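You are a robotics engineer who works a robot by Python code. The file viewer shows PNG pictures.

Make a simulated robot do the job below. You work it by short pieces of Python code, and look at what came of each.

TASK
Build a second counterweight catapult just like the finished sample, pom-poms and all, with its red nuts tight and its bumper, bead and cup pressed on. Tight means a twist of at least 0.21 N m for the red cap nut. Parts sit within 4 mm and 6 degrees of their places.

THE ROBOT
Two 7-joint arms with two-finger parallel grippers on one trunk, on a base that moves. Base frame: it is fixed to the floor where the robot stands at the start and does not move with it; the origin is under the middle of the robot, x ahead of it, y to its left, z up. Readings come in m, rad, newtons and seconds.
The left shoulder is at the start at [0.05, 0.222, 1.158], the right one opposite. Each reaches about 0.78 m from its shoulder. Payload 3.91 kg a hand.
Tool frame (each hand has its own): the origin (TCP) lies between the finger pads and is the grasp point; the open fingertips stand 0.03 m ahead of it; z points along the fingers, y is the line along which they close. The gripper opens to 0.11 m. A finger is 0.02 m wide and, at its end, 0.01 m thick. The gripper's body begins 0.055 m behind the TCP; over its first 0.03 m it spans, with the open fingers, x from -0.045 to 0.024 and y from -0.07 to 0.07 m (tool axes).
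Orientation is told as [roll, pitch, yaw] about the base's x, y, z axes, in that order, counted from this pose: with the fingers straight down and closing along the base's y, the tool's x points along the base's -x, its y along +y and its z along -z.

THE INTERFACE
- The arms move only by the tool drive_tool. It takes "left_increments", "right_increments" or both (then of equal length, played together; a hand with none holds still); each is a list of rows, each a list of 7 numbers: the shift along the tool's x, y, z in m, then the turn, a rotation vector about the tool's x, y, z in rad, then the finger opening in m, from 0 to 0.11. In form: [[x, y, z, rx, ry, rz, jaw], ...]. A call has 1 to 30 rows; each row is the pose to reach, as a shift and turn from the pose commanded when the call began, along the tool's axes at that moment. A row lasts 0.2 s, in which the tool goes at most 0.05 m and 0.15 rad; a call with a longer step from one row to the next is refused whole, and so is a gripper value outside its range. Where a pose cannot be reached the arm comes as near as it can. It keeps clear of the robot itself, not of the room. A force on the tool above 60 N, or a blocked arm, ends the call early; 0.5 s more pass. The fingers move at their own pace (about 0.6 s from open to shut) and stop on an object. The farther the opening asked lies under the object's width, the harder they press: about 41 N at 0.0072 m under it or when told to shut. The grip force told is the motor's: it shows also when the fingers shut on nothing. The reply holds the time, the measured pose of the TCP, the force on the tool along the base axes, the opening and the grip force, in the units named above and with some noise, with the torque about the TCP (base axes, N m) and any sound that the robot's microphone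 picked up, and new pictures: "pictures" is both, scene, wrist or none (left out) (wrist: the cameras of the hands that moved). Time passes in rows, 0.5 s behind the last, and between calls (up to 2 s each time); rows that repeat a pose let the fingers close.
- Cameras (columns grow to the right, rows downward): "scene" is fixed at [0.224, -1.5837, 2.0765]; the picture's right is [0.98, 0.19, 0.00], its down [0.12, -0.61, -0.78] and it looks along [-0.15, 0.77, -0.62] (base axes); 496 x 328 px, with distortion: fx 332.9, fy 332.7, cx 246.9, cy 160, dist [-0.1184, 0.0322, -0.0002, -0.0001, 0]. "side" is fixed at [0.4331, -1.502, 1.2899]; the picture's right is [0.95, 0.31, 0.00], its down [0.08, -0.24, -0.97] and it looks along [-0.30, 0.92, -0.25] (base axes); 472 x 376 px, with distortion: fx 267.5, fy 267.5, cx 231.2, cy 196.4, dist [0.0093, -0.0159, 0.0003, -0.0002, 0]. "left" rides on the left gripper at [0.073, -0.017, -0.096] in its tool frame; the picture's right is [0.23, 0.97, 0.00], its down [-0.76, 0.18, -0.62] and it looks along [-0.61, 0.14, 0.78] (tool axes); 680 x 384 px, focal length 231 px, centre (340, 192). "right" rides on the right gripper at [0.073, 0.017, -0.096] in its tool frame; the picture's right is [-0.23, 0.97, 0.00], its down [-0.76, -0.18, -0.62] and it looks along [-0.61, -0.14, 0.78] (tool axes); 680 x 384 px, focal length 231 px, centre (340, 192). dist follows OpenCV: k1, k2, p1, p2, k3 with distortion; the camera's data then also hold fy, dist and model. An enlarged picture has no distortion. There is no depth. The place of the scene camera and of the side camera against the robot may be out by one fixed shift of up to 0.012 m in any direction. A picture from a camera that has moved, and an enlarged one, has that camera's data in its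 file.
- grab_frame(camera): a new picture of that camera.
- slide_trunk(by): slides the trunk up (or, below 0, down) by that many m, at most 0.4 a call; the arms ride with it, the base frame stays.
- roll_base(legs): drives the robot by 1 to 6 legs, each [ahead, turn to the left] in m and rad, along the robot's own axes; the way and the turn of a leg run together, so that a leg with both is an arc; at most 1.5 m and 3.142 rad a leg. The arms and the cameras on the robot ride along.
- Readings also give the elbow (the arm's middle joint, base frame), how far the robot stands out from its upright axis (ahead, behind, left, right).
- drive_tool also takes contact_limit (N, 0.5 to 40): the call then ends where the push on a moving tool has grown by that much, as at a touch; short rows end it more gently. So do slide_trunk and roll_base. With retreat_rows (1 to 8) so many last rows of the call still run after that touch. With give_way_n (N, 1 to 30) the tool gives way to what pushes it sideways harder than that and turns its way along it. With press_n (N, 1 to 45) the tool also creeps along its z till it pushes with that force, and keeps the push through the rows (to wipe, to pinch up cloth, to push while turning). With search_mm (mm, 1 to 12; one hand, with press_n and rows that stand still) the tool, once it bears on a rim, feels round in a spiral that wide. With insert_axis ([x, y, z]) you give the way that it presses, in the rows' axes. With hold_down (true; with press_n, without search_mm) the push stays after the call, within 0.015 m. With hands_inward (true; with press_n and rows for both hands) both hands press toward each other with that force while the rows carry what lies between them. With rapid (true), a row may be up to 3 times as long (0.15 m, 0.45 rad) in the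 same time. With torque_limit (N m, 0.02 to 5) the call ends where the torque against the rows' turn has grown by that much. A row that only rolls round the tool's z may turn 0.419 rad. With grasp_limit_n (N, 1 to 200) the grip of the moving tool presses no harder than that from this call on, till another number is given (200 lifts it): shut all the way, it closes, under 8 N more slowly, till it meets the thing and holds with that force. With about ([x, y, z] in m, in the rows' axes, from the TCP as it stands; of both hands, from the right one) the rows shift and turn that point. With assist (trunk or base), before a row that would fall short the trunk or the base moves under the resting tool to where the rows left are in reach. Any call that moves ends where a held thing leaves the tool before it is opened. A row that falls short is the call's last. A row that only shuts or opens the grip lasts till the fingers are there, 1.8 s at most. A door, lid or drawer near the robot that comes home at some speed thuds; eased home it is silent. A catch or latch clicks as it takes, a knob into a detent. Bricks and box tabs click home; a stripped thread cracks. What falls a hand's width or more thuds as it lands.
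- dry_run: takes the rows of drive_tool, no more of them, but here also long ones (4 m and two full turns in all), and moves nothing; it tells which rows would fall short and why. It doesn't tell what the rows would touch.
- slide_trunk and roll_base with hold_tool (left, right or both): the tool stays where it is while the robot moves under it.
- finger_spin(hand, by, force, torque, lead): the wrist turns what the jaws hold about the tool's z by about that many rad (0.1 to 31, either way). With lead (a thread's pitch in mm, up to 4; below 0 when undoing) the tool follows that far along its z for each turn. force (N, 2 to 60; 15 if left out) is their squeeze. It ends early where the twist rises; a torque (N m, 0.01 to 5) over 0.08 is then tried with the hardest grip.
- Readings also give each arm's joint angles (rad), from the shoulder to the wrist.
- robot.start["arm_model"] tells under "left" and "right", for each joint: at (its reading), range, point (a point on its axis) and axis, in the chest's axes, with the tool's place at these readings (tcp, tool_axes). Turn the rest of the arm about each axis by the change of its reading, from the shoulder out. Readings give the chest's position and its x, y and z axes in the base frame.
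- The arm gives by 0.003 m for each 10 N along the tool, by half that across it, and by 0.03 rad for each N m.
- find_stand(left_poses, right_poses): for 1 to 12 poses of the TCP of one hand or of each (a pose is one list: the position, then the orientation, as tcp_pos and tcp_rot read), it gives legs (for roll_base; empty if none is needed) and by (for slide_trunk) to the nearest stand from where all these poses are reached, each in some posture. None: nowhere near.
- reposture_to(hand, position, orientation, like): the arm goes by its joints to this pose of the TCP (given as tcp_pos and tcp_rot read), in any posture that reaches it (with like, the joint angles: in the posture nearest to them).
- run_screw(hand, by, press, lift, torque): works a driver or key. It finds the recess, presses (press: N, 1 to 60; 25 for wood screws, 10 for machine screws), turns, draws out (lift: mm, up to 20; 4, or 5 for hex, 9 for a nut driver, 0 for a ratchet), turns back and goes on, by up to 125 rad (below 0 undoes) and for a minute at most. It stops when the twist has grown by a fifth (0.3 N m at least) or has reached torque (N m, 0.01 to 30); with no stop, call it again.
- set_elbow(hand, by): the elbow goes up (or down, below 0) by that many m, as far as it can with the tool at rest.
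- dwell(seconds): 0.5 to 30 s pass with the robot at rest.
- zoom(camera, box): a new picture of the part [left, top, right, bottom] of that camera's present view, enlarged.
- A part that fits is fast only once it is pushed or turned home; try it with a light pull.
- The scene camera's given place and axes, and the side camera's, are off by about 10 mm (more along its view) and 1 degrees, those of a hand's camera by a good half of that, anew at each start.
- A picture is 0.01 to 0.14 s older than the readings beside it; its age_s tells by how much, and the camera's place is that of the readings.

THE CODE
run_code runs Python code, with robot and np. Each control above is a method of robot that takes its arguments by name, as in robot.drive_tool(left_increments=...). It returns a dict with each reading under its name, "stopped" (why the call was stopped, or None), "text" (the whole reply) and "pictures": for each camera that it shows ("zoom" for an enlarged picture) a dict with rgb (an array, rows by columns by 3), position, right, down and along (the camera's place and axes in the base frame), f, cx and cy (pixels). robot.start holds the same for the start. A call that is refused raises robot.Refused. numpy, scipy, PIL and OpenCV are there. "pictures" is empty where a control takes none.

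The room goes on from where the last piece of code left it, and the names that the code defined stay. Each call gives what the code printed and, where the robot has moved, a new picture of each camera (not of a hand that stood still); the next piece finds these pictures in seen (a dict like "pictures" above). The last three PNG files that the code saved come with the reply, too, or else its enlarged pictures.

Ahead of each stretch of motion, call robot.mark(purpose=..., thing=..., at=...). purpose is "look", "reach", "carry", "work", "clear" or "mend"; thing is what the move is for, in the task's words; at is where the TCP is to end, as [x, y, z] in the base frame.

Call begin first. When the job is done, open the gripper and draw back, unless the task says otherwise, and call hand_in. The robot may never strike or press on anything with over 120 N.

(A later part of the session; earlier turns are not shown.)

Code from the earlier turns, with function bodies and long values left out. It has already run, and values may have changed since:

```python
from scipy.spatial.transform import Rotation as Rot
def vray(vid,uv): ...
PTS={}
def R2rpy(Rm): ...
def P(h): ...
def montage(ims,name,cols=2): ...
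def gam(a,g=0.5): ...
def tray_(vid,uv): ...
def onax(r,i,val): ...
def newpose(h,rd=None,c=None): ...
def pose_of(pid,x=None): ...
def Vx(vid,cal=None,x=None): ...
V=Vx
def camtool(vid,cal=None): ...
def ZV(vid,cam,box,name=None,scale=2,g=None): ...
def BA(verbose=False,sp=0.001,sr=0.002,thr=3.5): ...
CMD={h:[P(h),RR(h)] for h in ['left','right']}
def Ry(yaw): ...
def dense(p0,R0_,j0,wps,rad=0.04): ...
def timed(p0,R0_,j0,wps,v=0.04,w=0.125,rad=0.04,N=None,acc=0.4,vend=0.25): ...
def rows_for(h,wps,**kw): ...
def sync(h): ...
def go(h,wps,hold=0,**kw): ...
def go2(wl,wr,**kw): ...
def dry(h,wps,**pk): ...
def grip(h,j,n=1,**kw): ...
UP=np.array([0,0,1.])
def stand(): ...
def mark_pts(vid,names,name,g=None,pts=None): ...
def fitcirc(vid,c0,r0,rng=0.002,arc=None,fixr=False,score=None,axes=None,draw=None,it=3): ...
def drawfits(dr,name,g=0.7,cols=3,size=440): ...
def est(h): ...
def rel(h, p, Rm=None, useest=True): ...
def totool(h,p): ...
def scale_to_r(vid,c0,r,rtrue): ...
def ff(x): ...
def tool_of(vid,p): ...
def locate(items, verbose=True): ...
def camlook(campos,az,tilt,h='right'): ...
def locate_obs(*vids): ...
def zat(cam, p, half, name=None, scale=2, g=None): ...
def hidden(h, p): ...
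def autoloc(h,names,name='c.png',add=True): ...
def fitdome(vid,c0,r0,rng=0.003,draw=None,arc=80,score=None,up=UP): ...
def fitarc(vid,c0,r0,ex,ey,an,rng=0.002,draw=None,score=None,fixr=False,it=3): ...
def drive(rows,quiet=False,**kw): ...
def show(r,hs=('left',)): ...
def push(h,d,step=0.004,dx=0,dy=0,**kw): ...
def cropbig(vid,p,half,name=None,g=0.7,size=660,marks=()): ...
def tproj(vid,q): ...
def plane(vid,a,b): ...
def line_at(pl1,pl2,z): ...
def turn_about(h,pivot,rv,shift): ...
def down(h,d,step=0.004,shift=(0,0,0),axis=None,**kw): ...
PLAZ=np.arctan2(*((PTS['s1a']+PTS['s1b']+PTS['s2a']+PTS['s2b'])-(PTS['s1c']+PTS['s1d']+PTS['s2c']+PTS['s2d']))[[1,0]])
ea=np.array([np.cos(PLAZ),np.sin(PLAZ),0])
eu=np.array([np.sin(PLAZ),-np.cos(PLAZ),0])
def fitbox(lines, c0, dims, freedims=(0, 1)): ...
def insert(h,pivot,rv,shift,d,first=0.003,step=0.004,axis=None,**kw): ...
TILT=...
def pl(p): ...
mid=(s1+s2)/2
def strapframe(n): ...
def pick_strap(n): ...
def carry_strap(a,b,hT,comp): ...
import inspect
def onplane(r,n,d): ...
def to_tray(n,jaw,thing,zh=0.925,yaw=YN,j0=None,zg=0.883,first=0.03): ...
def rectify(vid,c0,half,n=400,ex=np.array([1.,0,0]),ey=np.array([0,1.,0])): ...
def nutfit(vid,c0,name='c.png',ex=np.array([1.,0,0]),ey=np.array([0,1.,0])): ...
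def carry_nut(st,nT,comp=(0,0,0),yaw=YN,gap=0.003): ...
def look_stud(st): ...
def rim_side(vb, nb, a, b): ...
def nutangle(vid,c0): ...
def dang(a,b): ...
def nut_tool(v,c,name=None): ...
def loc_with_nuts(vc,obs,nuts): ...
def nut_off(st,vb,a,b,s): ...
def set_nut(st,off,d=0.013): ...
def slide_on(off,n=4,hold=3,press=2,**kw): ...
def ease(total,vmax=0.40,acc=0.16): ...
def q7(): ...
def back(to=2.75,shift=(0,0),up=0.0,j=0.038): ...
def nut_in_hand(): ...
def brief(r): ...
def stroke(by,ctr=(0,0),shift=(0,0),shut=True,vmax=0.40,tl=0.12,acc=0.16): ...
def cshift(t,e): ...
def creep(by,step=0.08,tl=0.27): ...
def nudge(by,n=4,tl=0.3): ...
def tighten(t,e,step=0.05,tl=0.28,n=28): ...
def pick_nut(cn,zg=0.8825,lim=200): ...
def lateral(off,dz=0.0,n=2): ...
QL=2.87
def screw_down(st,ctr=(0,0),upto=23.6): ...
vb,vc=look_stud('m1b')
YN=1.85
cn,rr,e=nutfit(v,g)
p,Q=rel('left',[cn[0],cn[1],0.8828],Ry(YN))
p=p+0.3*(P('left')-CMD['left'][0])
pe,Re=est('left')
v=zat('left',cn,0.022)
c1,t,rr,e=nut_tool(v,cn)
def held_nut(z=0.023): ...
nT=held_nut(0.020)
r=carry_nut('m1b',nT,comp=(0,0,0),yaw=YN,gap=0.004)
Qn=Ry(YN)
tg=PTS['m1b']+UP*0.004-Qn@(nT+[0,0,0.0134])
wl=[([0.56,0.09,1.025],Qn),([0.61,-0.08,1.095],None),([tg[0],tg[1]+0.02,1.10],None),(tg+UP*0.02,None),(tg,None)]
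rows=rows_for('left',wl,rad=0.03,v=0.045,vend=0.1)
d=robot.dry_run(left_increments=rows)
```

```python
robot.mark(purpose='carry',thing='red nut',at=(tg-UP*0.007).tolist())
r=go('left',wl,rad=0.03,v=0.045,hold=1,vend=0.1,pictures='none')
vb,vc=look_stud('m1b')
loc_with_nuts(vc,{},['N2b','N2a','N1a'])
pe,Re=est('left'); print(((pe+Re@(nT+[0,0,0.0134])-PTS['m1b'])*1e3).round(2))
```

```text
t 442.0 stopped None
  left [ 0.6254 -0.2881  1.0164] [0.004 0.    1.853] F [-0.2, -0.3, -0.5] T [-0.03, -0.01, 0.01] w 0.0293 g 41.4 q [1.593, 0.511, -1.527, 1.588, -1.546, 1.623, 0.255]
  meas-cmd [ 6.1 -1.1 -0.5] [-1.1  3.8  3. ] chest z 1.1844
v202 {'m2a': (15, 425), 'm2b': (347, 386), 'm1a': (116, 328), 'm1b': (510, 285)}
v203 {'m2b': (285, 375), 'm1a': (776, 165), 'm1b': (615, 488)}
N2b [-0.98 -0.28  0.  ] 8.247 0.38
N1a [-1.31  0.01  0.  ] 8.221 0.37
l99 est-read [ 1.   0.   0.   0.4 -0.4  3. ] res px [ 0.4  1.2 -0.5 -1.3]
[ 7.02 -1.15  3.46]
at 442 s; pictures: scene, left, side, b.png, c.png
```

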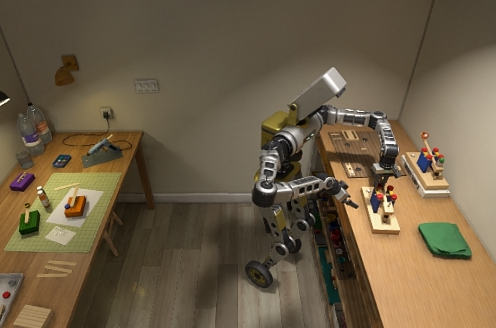

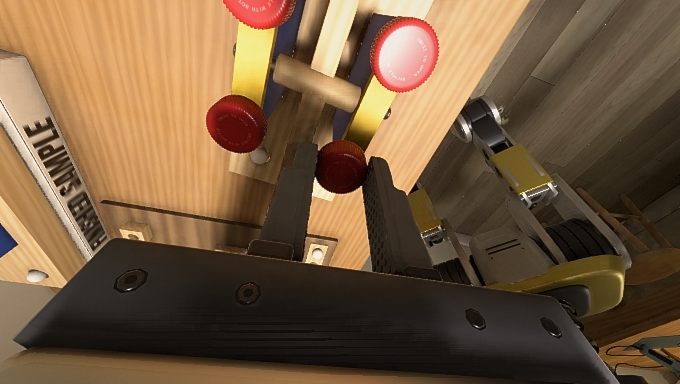

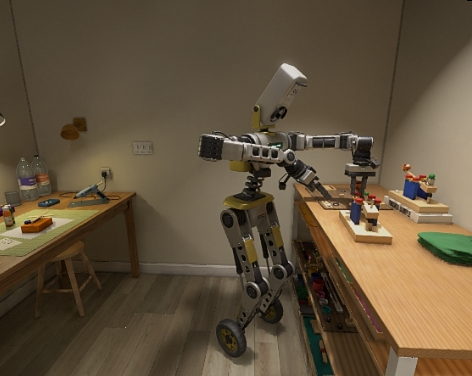

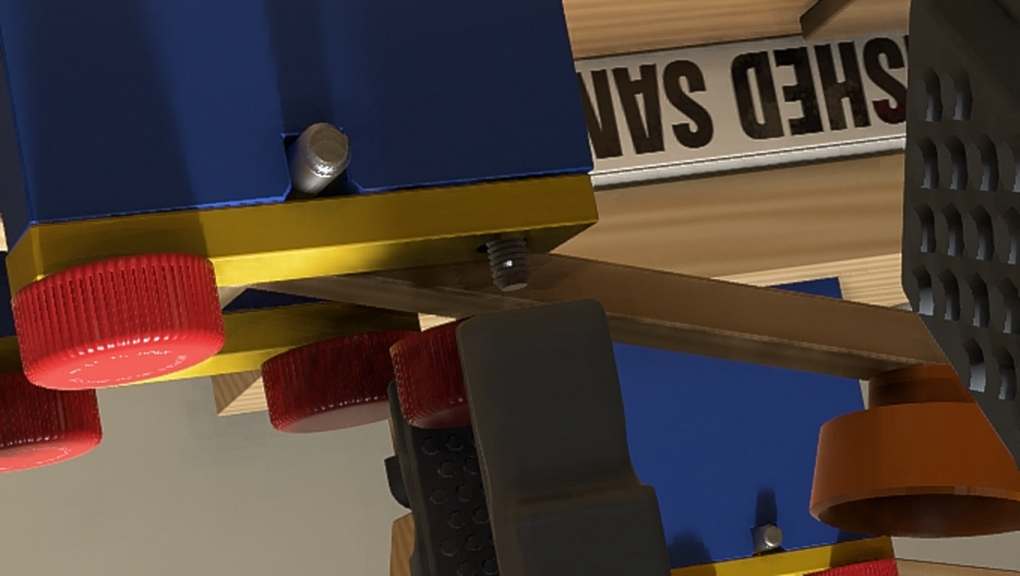

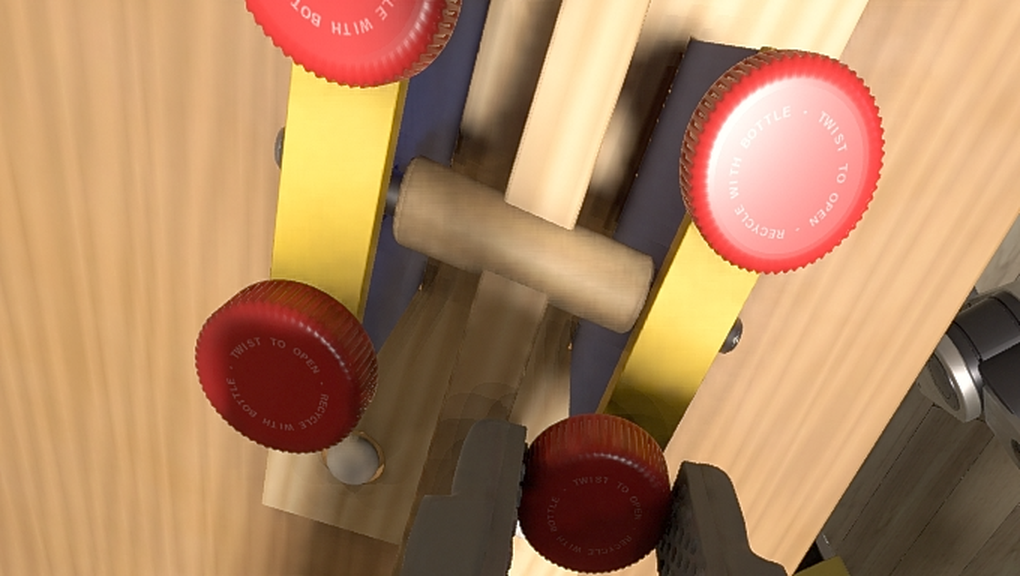

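```python
off=(pe+Re@(nT+[0,0,0.0134])-PTS['m1b'])*[1,1,0]
r=lateral(off*0.93,dz=0.001,n=3)
vb,vc=look_stud('m1b')
loc_with_nuts(vc,{},['N2b','N1a'])
pe,Re=est('left'); print(((pe+Re@(nT+[0,0,0.0134])-PTS['m1b'])*1e3).round(2))
```

```text
t 442.9 stopped None
  left [ 0.6176 -0.2874  1.0169] [0.004 0.002 1.851] F [-0.3, -1.4, -0.1] T [0.0, 0.05, 0.01] w 0.0293 g 40.8 q [1.592, 0.515, -1.527, 1.618, -1.546, 1.623, 0.281]
  meas-cmd [ 4.8 -1.5  1. ] [-3.   3.3  1. ] chest z 1.1844
v207 {'m2a': (15, 425), 'm2b': (347, 386), 'm1a': (116, 328), 'm1b': (510, 285)}
v208 {'m2b': (289, 345), 'm1a': (772, 129), 'm1b': (622, 459)}
N2b [-1.44  0.42  0.  ] 8.286 0.38
N1a [-1.98  0.37  0.  ] 8.453 0.37
l100 est-read [ 1.6 -0.4 -0.5  0.3 -0.3  2.8] res px [ 0.5  1.  -0.5 -1.2]
[-0.18 -0.9   3.46]
at 443 s; pictures: scene, left, side, b.png, c.png
```

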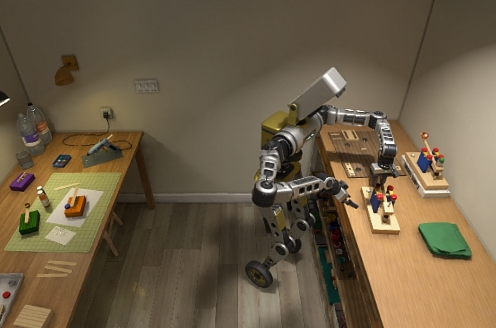

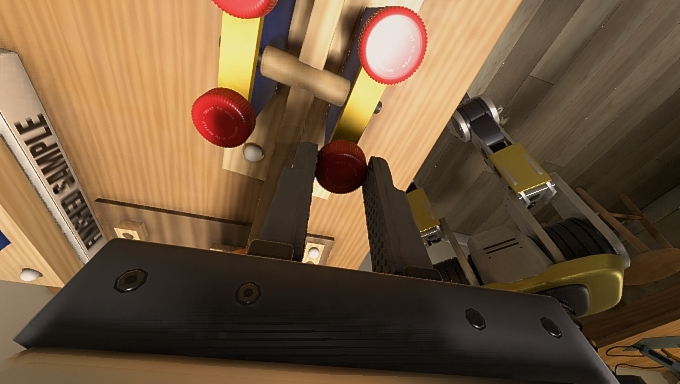

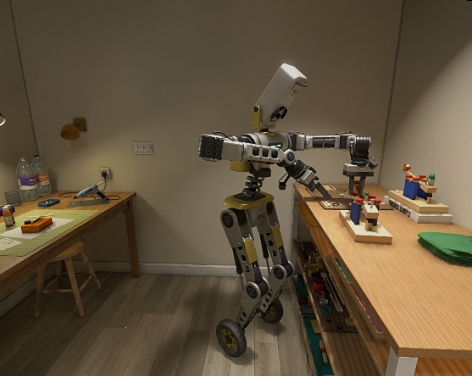

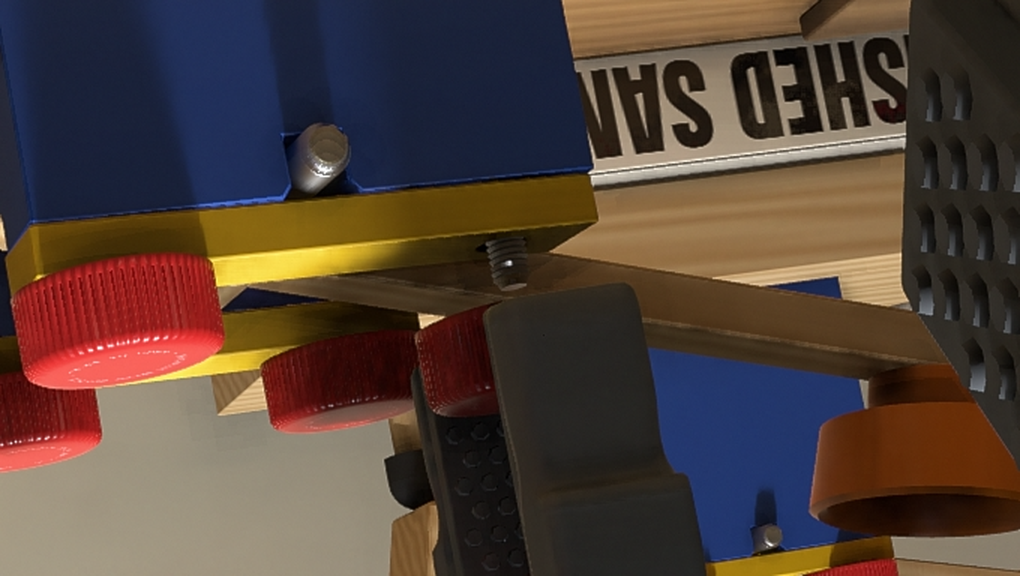

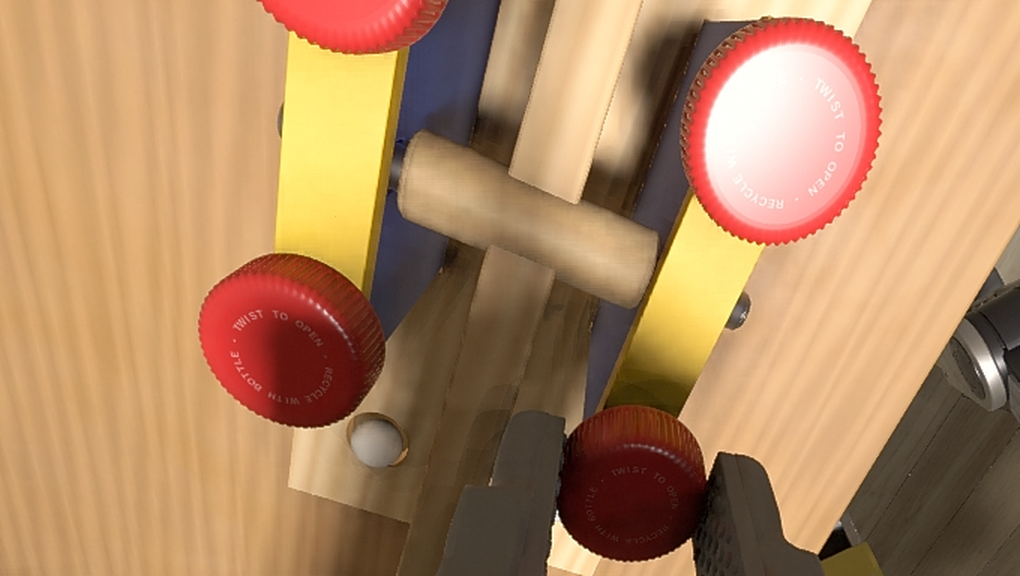

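```python
robot.mark(purpose='carry',thing='red nut',at=[*PTS['m1b'][:2],1.009])
r=insert('left',pe,[0,0,0],np.array([0,0.0008,0]),0.012,first=0.0015,step=0.0015,contact_limit=3,pictures='none')
vb=zat('right',PTS['m1b'],0.03,'b.png',scale=1.5)
```

```text
t 445.1 stopped stopped in row 8 (left hand): the force on the tool changed by as much as was asked; the commanded pose now lies on the row's line, as far along as the tool got
  left [ 0.6185 -0.2863  1.0095] [0.004 0.    1.853] F [0.1, -1.1, 0.8] T [0.0, -0.02, -0.01] w 0.0293 g 41.4 q [1.578, 0.52, -1.534, 1.623, -1.559, 1.609, 0.279]
  meas-cmd [ 5.7 -1.2  1. ] [-1.1  3.8  3. ] chest z 1.1843
at 445 s; pictures: scene, left, side, b.png
```

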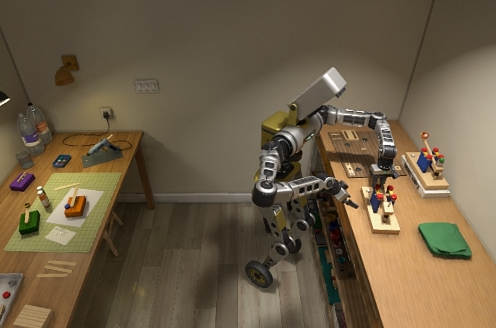

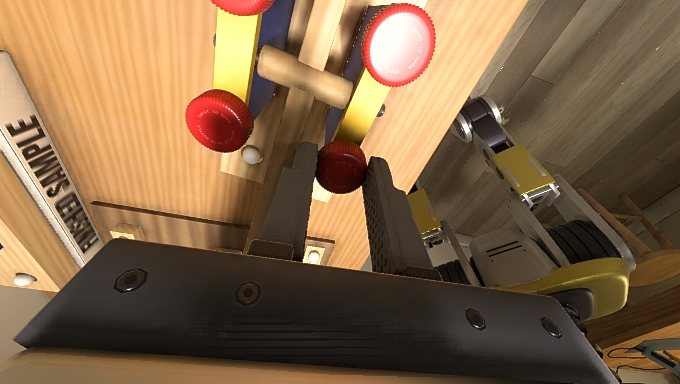

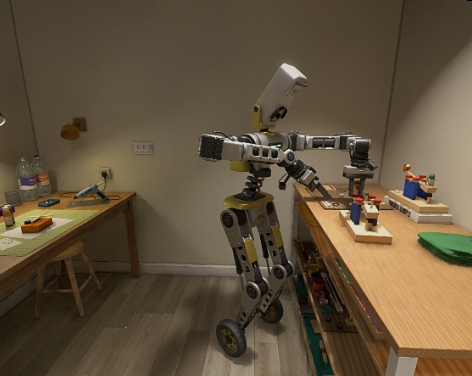

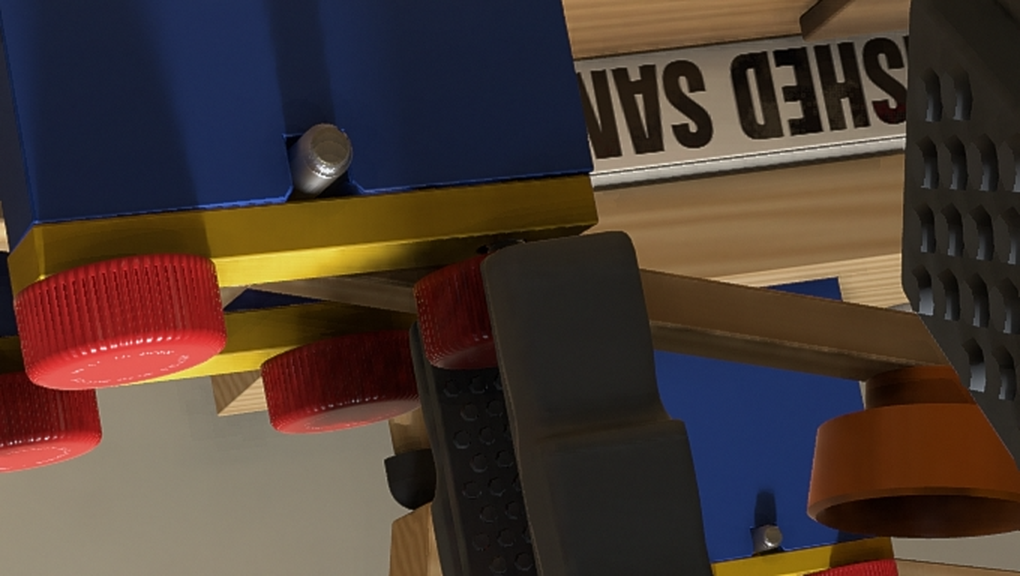

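```python
def screw_down(st,ctr=(0,0),upto=23.6,ups=(0.0004,)*6):
    robot.mark(purpose='work',thing='red nut',at=[*PTS[st][:2],1.009])
    turn=0; a0=q7(); r=stroke(q7()+QL,ctr=ctr,shut=False); turn+=a0-q7(); brief(r); sh=ctr; k=0
    while not r['stopped'] and max(abs(np.array(r['left_wrist_force'])))<8 and turn<upto-0.3:
        r=back(to=QL,shift=sh,up=ups[k]); k+=1; sh=(0,0); t,e,v,c1=nut_in_hand(); print('   nut in hand',(t*1e3).round(2),round(e,2))
        if e>0.5 or np.abs(t[:2]).max()>0.003: break
        a0=q7(); r=stroke(min(q7()+QL,upto-turn),shift=cshift(t,e)); turn+=a0-q7(); brief(r); print('turned',round(turn,2))
    return turn,r
TURN,r=screw_down('m1b',ctr=(-0.0004,0),ups=(0.002,0.0012,0.0012,0.0012,0.001))
vb=zat('right',PTS['m1b'],0.03,'b.png',scale=1.5)
```

```text
t 447.4 None z 1.0092 F [0.1, -0.8, -1.8] T [0.01, -0.05, 0.04] q7 -2.868 w 0.0293
   nut in hand [ 0.29  0.57 21.16] 0.38
  t 455.6 None z 1.0096 F [0.3, -0.3, 0.3] T [0.03, 0.01, -0.01] q7 -2.875 w 0.029
turned 8.89
   nut in hand [-0.85 -0.1  23.02] 0.38
  t 463.9 None z 1.0104 F [0.5, -0.8, 2.1] T [0.01, 0.01, 0.03] q7 -2.876 w 0.029
turned 14.65
   nut in hand [ 0.19  0.43 23.92] 0.38
  t 472.1 None z 1.0111 F [-0.7, 0.6, 1.3] T [0.0, 0.08, 0.05] q7 -2.878 w 0.0288
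turned 20.4
   nut in hand [-0.3  -0.33 24.38] 0.37
  t 479.0 None z 1.0096 F [0.3, 0.8, 0.0] T [0.08, -0.01, 0.05] q7 -0.326 w 0.0283
turned 23.6
at 479 s; pictures: scene, left, side, b.png
```

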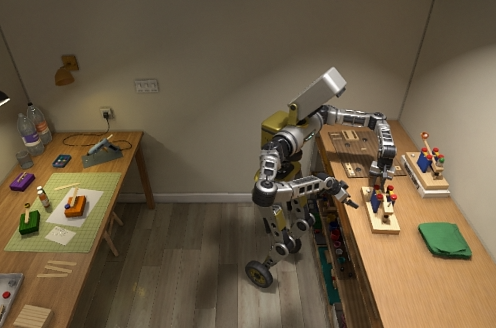

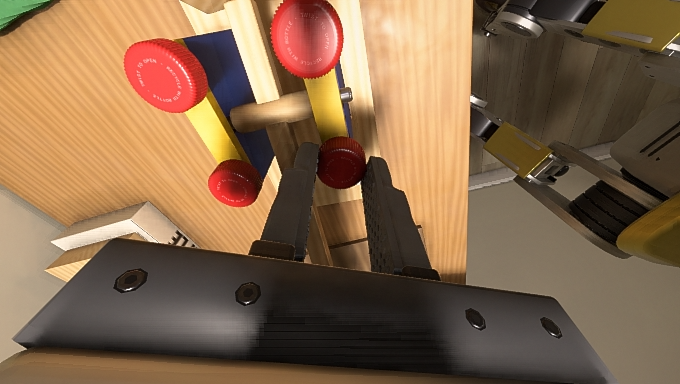

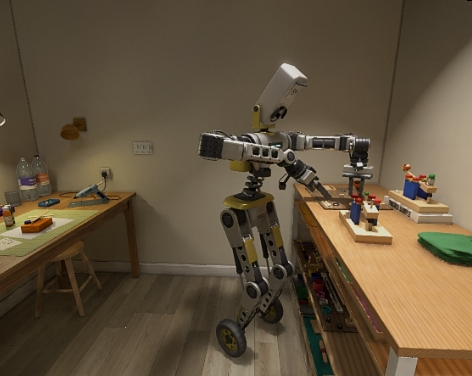

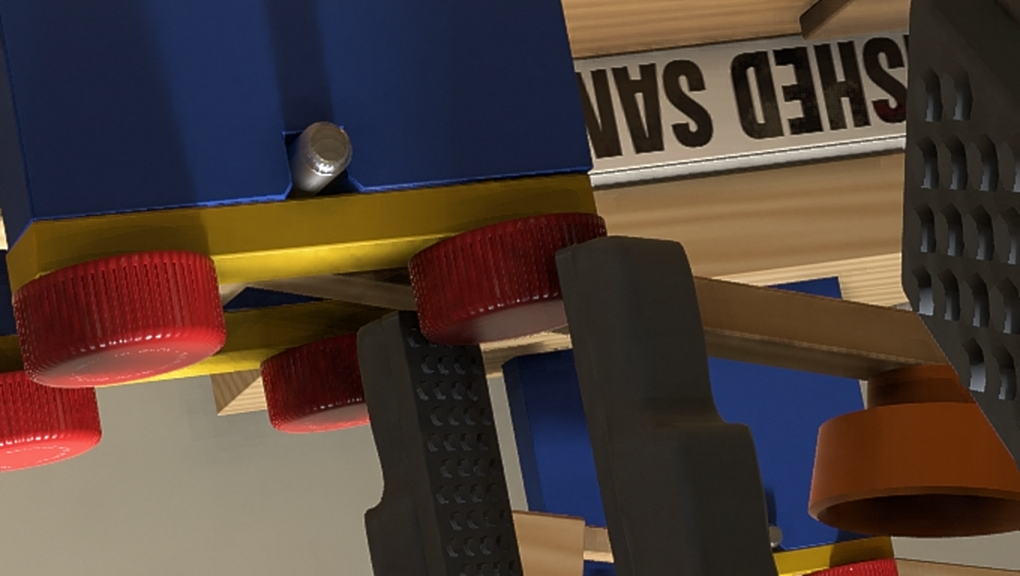

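```python
a0=q7(); r=creep(q7()+2.9,step=0.075,tl=0.26); TURN+=a0-q7(); brief(r); print('turned',round(TURN,2))
vb=zat('right',PTS['m1b'],0.03,'b.png',scale=1.5)
```

```text
t 485.5 stopped in row 25 (left hand): the torque grew by the amount asked; the commanded pose is now the measured one z 1.0096 F [-0.6, -0.9, -0.5] T [0.0, 0.06, -0.05] q7 -2.103 w 0.0285
turned 25.38
at 485 s; pictures: scene, left, side, b.png
```

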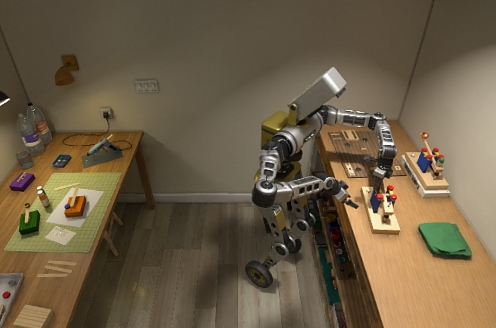

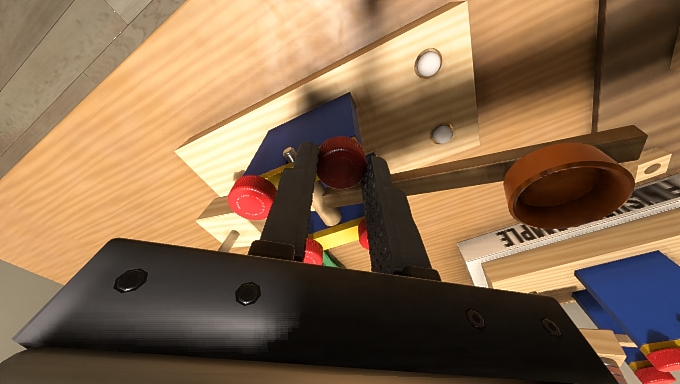

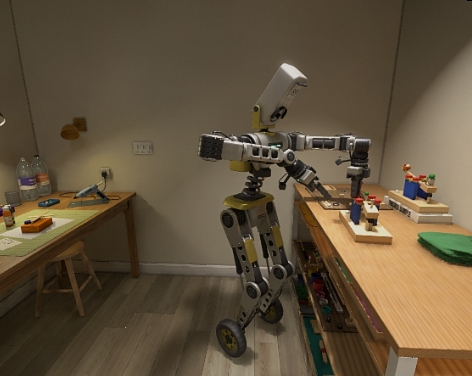

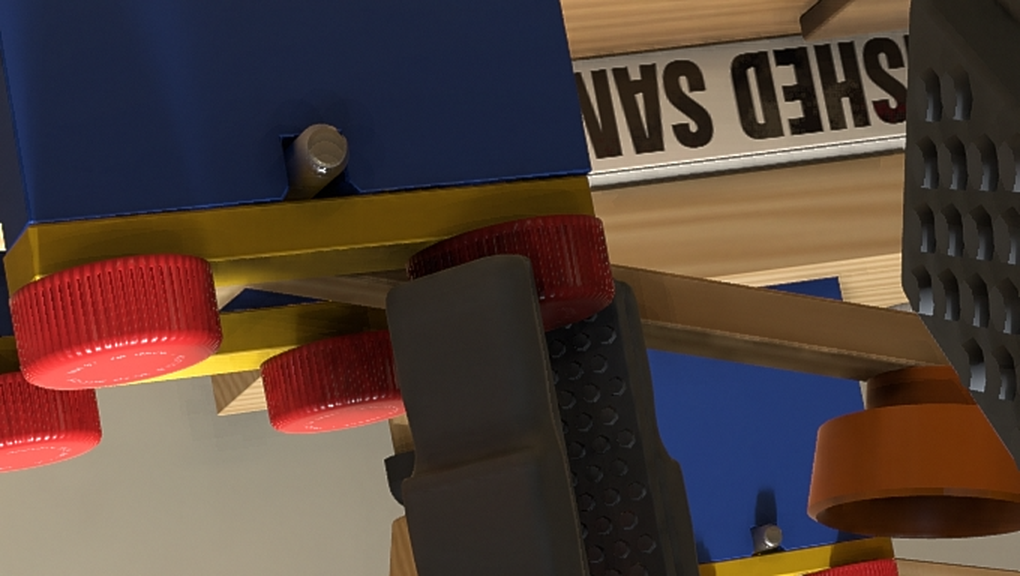

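```python
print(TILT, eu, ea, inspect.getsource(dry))
AX=Rot.from_rotvec(eu*TILT).apply(UP); print('pin axis',AX)
pt=np.array([0.6705,-0.405,1.0035])
for f in (1,0.5,0):
    Q=Rot.from_rotvec(eu*TILT*f).as_matrix()@Ry(PLAZ)
    for s in (0.045,-0.01):
        p=pt+AX*(s-0.024)-Q[:,2]*0.024
        d=robot.find_stand(left_poses=[[*map(float,p),*map(float,R2rpy(Q))]]); print(f,s,p.round(3),d['text'][:200].replace('\n',' | '))
vb=zat('right',pt-AX*0.02,0.035,'b.png',scale=1.5)
vs=zat('right',[0.95,-0.09,1.02],0.05,'a.png',scale=1.5)
```

```text
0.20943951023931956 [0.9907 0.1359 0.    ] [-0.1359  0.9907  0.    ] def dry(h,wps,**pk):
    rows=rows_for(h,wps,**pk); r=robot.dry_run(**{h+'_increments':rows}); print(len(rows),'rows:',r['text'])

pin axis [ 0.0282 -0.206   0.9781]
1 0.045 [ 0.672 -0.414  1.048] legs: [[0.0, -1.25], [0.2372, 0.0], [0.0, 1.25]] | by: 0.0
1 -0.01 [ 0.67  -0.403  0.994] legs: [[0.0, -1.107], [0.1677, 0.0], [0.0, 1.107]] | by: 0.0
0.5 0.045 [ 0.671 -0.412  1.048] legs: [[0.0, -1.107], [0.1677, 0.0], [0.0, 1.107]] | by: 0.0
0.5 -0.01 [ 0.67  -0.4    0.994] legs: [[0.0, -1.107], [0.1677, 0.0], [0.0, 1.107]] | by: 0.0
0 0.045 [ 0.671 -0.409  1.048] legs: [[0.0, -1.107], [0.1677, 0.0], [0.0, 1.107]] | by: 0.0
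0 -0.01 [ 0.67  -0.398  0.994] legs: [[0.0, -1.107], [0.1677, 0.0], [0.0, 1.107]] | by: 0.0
at 485 s; pictures: scene, side, b.png, a.png
```

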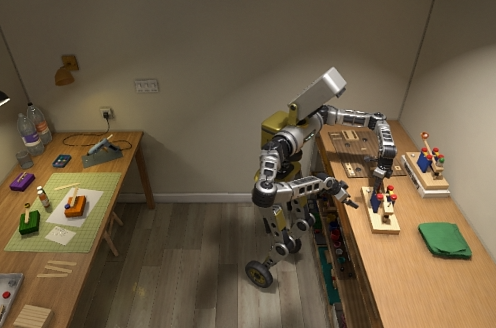

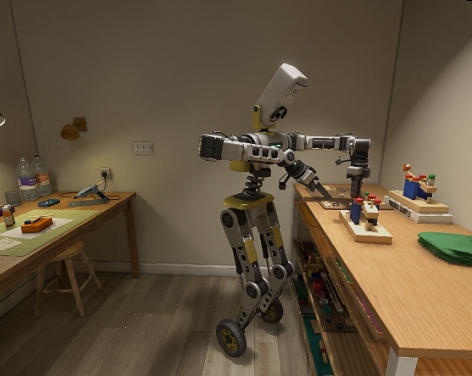

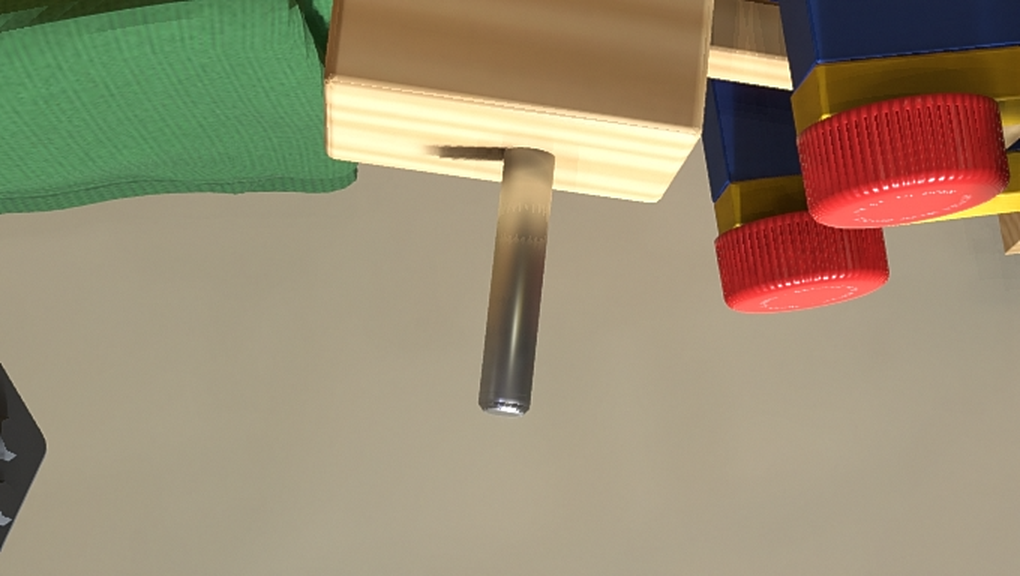

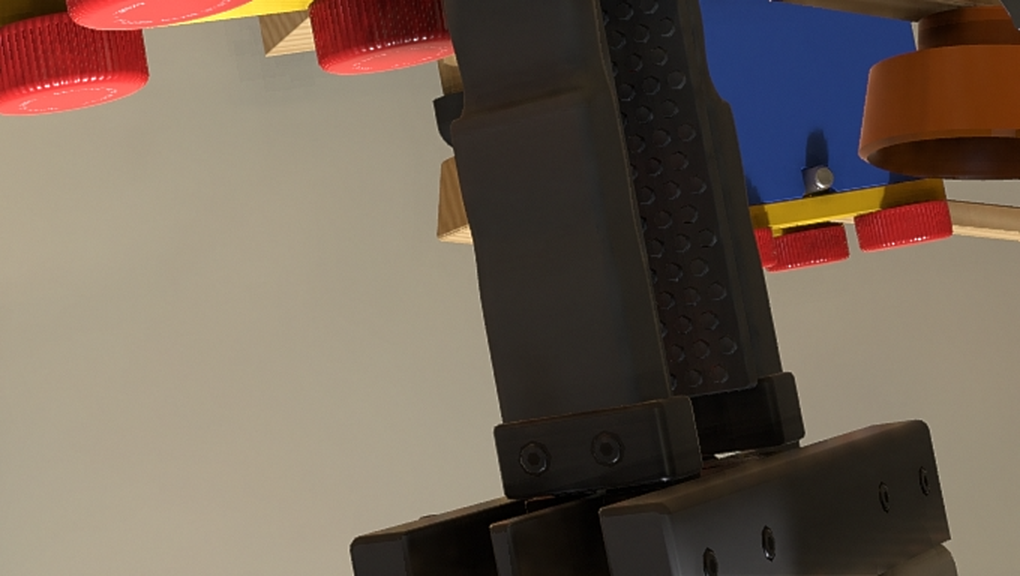

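```python
for u in (0,0.0015):
    a=onplane(vray(vb,(529,155)),eu,eu@mid+u); b=onplane(vray(vb,(504,409)),eu,eu@mid+u); d=b-a
    print(u,pl(a),pl(b),np.linalg.norm(d),np.degrees(np.arctan2(-d@ea,d[2])),b)
TILT=np.radians(13.3); AX=Rot.from_rotvec(eu*TILT).apply(UP)
def dry_to(h,poses):
    p0,R0_=CMD[h]; bias=P(h)-p0
    rows=[[*map(float,R0_.T@(np.array(p)-bias-p0)),*map(float,Rot.from_matrix(R0_.T@Q).as_rotvec()),0.04] for p,Q in poses]
    return robot.dry_run(**{h+'_increments':rows})['text']
for f in (1,0.5,0):
    Q=Rot.from_rotvec(eu*TILT*f).as_matrix()@Ry(PLAZ)
    ps=[([0.63,-0.29,1.09],Ry(0.7)),([0.66,-0.3,1.09],Ry(PLAZ))]+[(pt+AX*s-Q[:,2]*0.024+AX*0.009,Q) for s in (0.03,0.004,-0.04)]
    print(f,[np.round(p,3) for p,_ in ps[2:]],dry_to('left',ps)[:420])
```

```text
0 [ -0.  -82.2  88.3] [ -0.  -92.2 127.8] 0.0406910999837977 14.116606734536122 [ 0.6688 -0.405   1.0033]
0.0015 [  1.5 -82.   87.9] [  1.5 -92.  127.6] 0.04088203203551022 14.116606734536138 [ 0.6703 -0.4047  1.0031]
1 [array([ 0.672, -0.419,  1.065]), array([ 0.672, -0.413,  1.04 ]), array([ 0.67 , -0.403,  0.997])] left hand would fall short: row 3, 4, 5 (row 3: the arm is stretched; short by 0.018 m and 0.035 rad; another posture of the arm reaches the last pose; with assist the robot looks for a place from which the rows are in reach)
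0.5 [array([ 0.672, -0.417,  1.065]), array([ 0.671, -0.411,  1.04 ]), array([ 0.67 , -0.401,  0.997])] every row is in reach
0 [array([ 0.672, -0.414,  1.065]), array([ 0.671, -0.408,  1.04 ]), array([ 0.67 , -0.398,  0.997])] every row is in reach
at 485 s; pictures: scene, side
```

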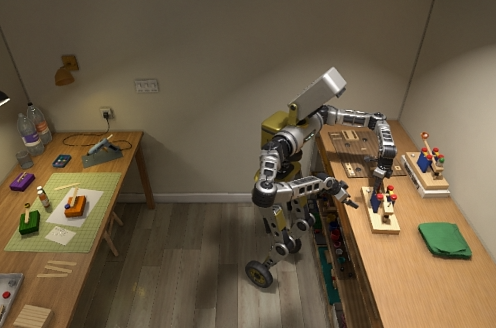

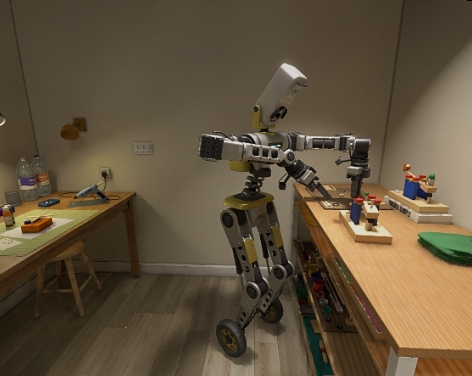

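```python
TILT=np.radians(13.8); AX=Rot.from_rotvec(eu*TILT).apply(UP); PTS['pintop']=np.array([0.6700,-0.4048,1.0032])
def Qpick(yaw): return Rot.from_rotvec(np.array([np.sin(yaw),-np.cos(yaw),0])*-TILT).as_matrix()@Ry(yaw)
WT=np.array([0.0005,0,0.0255]); AXT=Ry(PLAZ).T@AX; print(AXT,Qpick(1.7).T@UP)
def wl_to(n,yaw,jaw,T=WT,up=0.035,via=None):
    g=PTS[n]; Q=Qpick(yaw); tg=g-Q@T
    return [(via if via is not None else [0.5*(0.66+g[0])+0.01,-0.10,1.092],Q,jaw),(tg+UP*0.11+np.array([0,-0.015,0]),None,jaw),(tg+UP*up,None,jaw)],tg
robot.mark(purpose='clear',thing='red nut',at=[0.63,-0.27,1.09])
r=grip('left',0.040,pictures='none',quiet=True)
p0=CMD['left'][0]; wl,tg=wl_to('w2',1.7,0.048)
wl=[(p0+UP*0.022,None,0.043),([0.628,-0.275,1.092],Ry(0.3),0.045)]+wl
dry('left',wl,rad=0.02,v=0.045,vend=0.15)
```

```text
[ 0.2385 -0.     -0.9711] [ 0.2385 -0.     -0.9711]
29 rows: every row is in reach
at 486 s; pictures: scene, left, side
```

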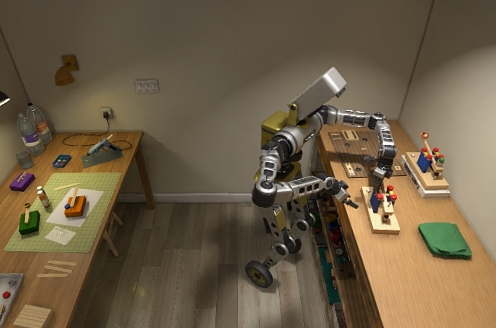

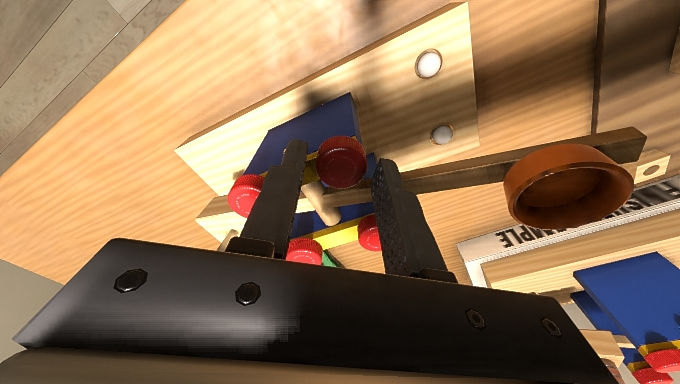

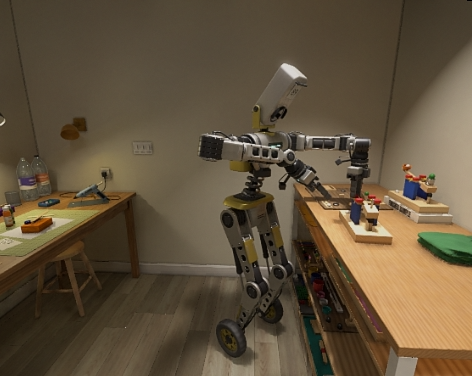

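```python
robot.mark(purpose='reach',thing='washer',at=tg.tolist())
r=go('left',wl,rad=0.02,v=0.045,vend=0.15,hold=1,pictures='none')
def see_washer(g,name='c.png'):
    dr=[]; v=zat('left',g,0.025); c0,ro,e0=fitcirc(v,g,0.0045,rng=0.003,draw=dr); c1,rr,e=fitcirc(v,c0,0.00455,rng=0.0015,draw=dr)
    c2,r2,e2=fitcirc(v,c1-UP*0.0008,0.017,rng=0.0015,arc=(-80,80),draw=dr)
    print('hole',((c1-g)*1e3).round(2),round(rr*1e3,2),round(e,3),'rim',((c2-g)*1e3).round(2),round(r2*1e3,2),round(e2,3),'tool',(totool('left',c1)*1e3).round(2))
    drawfits(dr[1:],name); return c1
cw=see_washer(PTS['w2'])
```

```text
t 492.3 stopped None
  left [0.7586 0.1479 0.9164] [-0.002  0.24   1.705] F [-0.1, 0.2, 0.8] T [0.0, -0.03, 0.01] w 0.0479 g 0.2 q [1.239, 1.454, -1.484, 1.25, -1.297, 1.246, -1.25]
  meas-cmd [-2.7  0.5  0.3] [ 1.1 -1.8  5.5] chest z 1.1841
hole [-0.63 -0.45  0.  ] 4.54 0.022 rim [-0.12 -0.58 -0.8 ] 16.66 0.093 tool [-6.71 -1.81 60.04]
at 492 s; pictures: scene, left, side, c.png
```

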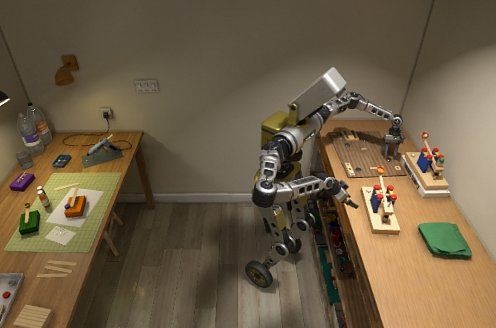

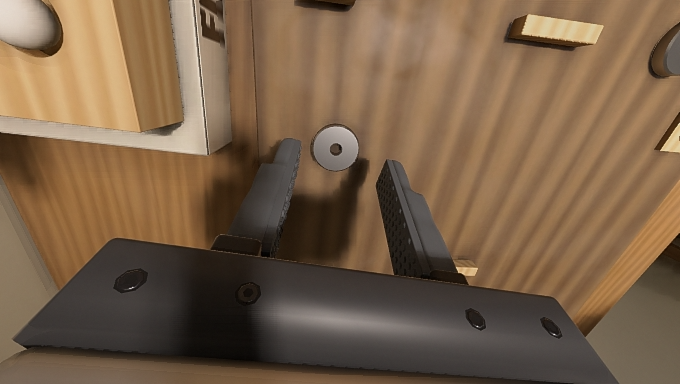

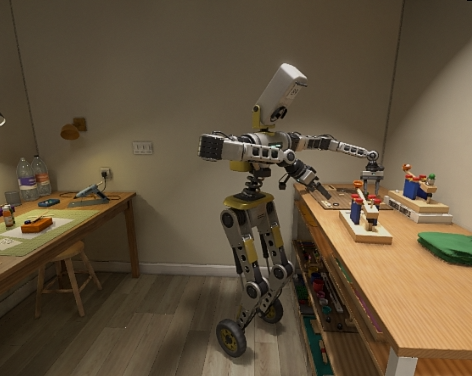

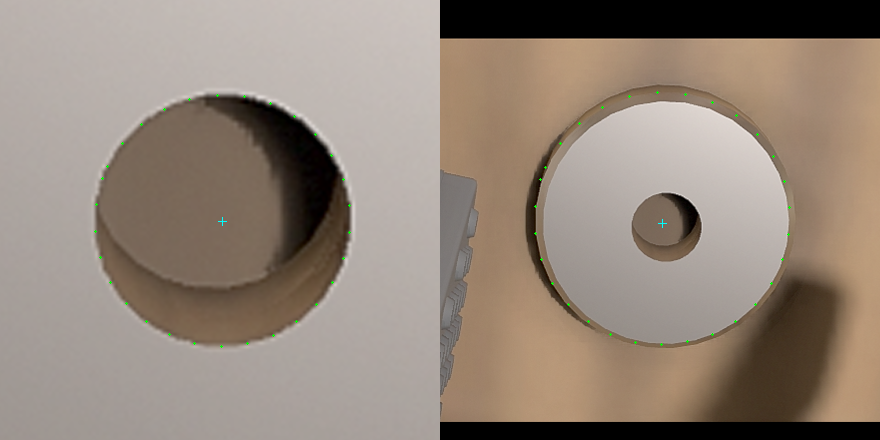

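```python
def flat_fit(v,g,axes=None,draw=None,r0=0.0161):
    return fitcirc(v,g,r0,rng=0.0012,axes=axes,draw=draw,score=(0,0,-1))
v=zat('left',cw,0.025); print('flat',flat_fit(v,cw))
def pick_washer(cw,yaw,T=WT,lim=200,jaw=0.045):
    Q=Qpick(yaw); p,Qc=rel('left',cw-Q@T,Q)
    r=go('left',[(p+UP*0.018,Qc,jaw),(p,Qc,jaw)],v=0.015,pictures='none')
    r=grip('left',0.0,grasp_limit_n=lim,pictures='none')
    if r['left_gripper_width']>0.036: r=grip('left',0.0,pictures='none')
    pe,Re=est('left'); g=pe+Re@T; g[2]=0.8565
    c1=see_washer(g); v=zat('left',c1,0.025,'a.png',scale=1.5); f=flat_fit(v,c1); print('flat',(f[0]-c1)*1e3,f[1:])
    return totool('left',c1),Re.T@UP
wT,wA=pick_washer(cw,1.7); print(wT,wA)
```

```text
flat (array([0.7615, 0.1405, 0.8565]), np.float64(0.01595746111936437), 0.020394501505944823)
t 493.7 stopped None
  left [0.7617 0.1472 0.8825] [0.    0.241 1.698] F [0.6, -0.6, -0.7] T [0.01, 0.0, -0.01] w 0.0449 g 0.1 q [1.244, 1.405, -1.6, 1.187, -1.239, 1.15, -1.304]
  meas-cmd [-1.7  0.7  1.6] [ 1.  -1.8  3.5] chest z 1.1848
t 494.4 stopped None
  left [0.7615 0.1474 0.8823] [0.    0.239 1.699] F [-0.6, 0.3, -0.3] T [0.01, 0.03, 0.02] w 0.0319 g 41.4 q [1.243, 1.405, -1.599, 1.187, -1.239, 1.15, -1.304]
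  meas-cmd [-1.9  0.9  1.4] [ 2.9 -1.6  4.5] chest z 1.1848
hole [-0.05  0.3   0.  ] 4.56 0.024 rim [-0.    0.31 -0.8 ] 16.92 0.395 tool [-0.07  0.01 26.54]
flat [-0.0294 -0.0158  0.    ] (np.float64(0.016048787167806767), 0.033677718927582964)
[-0.0001  0.      0.0265] [ 0.2367  0.     -0.9716]
at 494 s; pictures: scene, left, side, c.png, a.png
```

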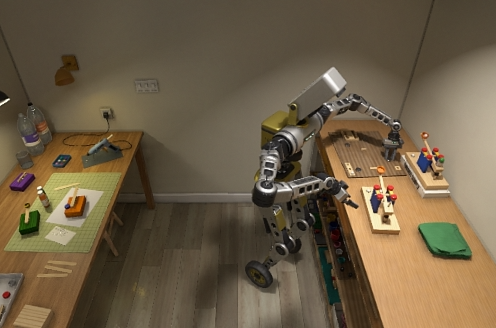

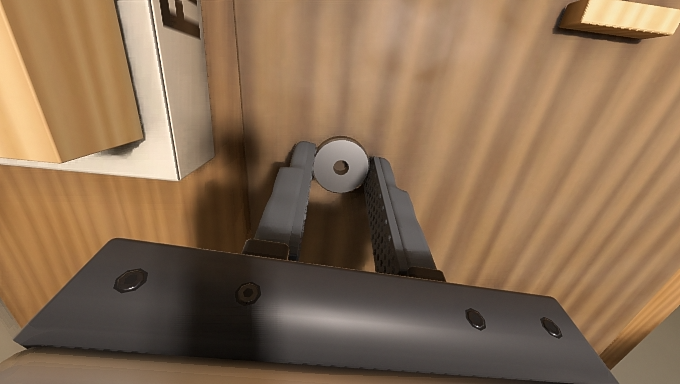

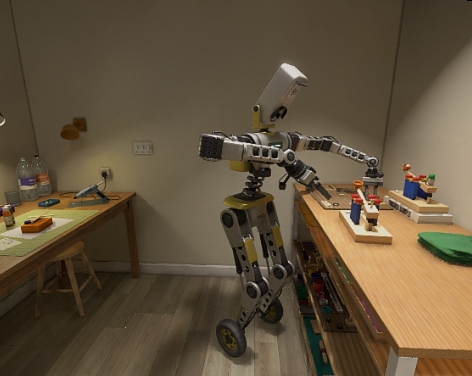

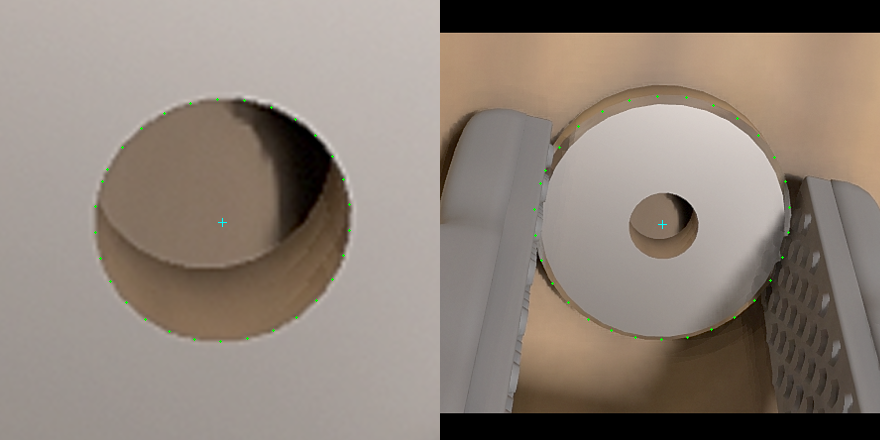

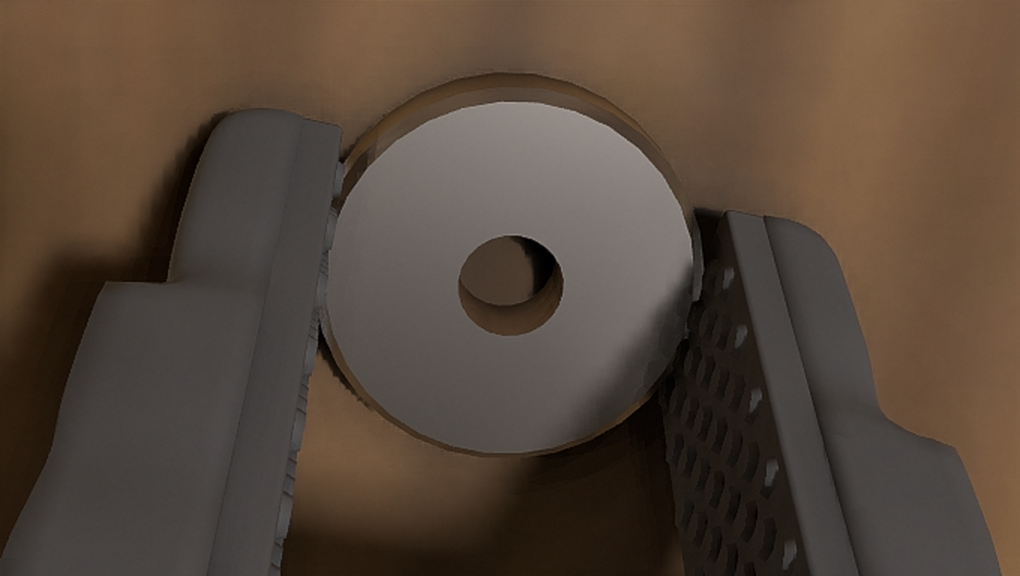

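```python
FLAT=0.0160
def washer_in_hand(T,A,name=None):
    pe,Re=est('left'); g=pe+Re@T; a=Re@A; ex=np.cross(Re[:,1],a); ex/=np.linalg.norm(ex); ey=np.cross(a,ex); dr=[]
    v=zat('left',g,0.025); c,rr,e=flat_fit(v,g,axes=(ex,ey),draw=dr); o=V(v)['position']; c2=o+(c-o)*FLAT/rr
    print('washer in hand',(totool('left',c2)*1e3).round(2),round(rr*1e3,2),round(e,3))
    if name: drawfits(dr,name)
    return totool('left',c2),e,v
wT,e,v=washer_in_hand(wT,wA)
def pin_target(T,A,gap,th=0.008):
    Q=Ry(PLAZ); return PTS['pintop']+AX*gap-Q@(T-A*th),Q
tg,Q=pin_target(wT,wA,0.004)
robot.mark(purpose='carry',thing='washer',at=(tg-AX*0.045).tolist())
p0=CMD['left'][0]
r=go('left',[(p0+UP*0.04,None)],v=0.02,pictures='none')
t,e,v=washer_in_hand(wT,wA,'c.png')
```

```text
washer in hand [ 0.17 -0.01 26.18] 16.05 0.032
t 495.7 stopped None
  left [0.7627 0.1487 0.9221] [0.    0.239 1.699] F [-0.4, -0.4, -1.2] T [0.03, 0.02, -0.02] w 0.0319 g 41.1 q [1.311, 1.445, -1.545, 1.234, -1.29, 1.26, -1.26]
  meas-cmd [-0.7  2.2  1.2] [ 2.9 -1.6  4.5] chest z 1.1848
washer in hand [ 0.19 -0.04 26.13] 16.01 0.035
at 496 s; pictures: scene, left, side, c.png
```

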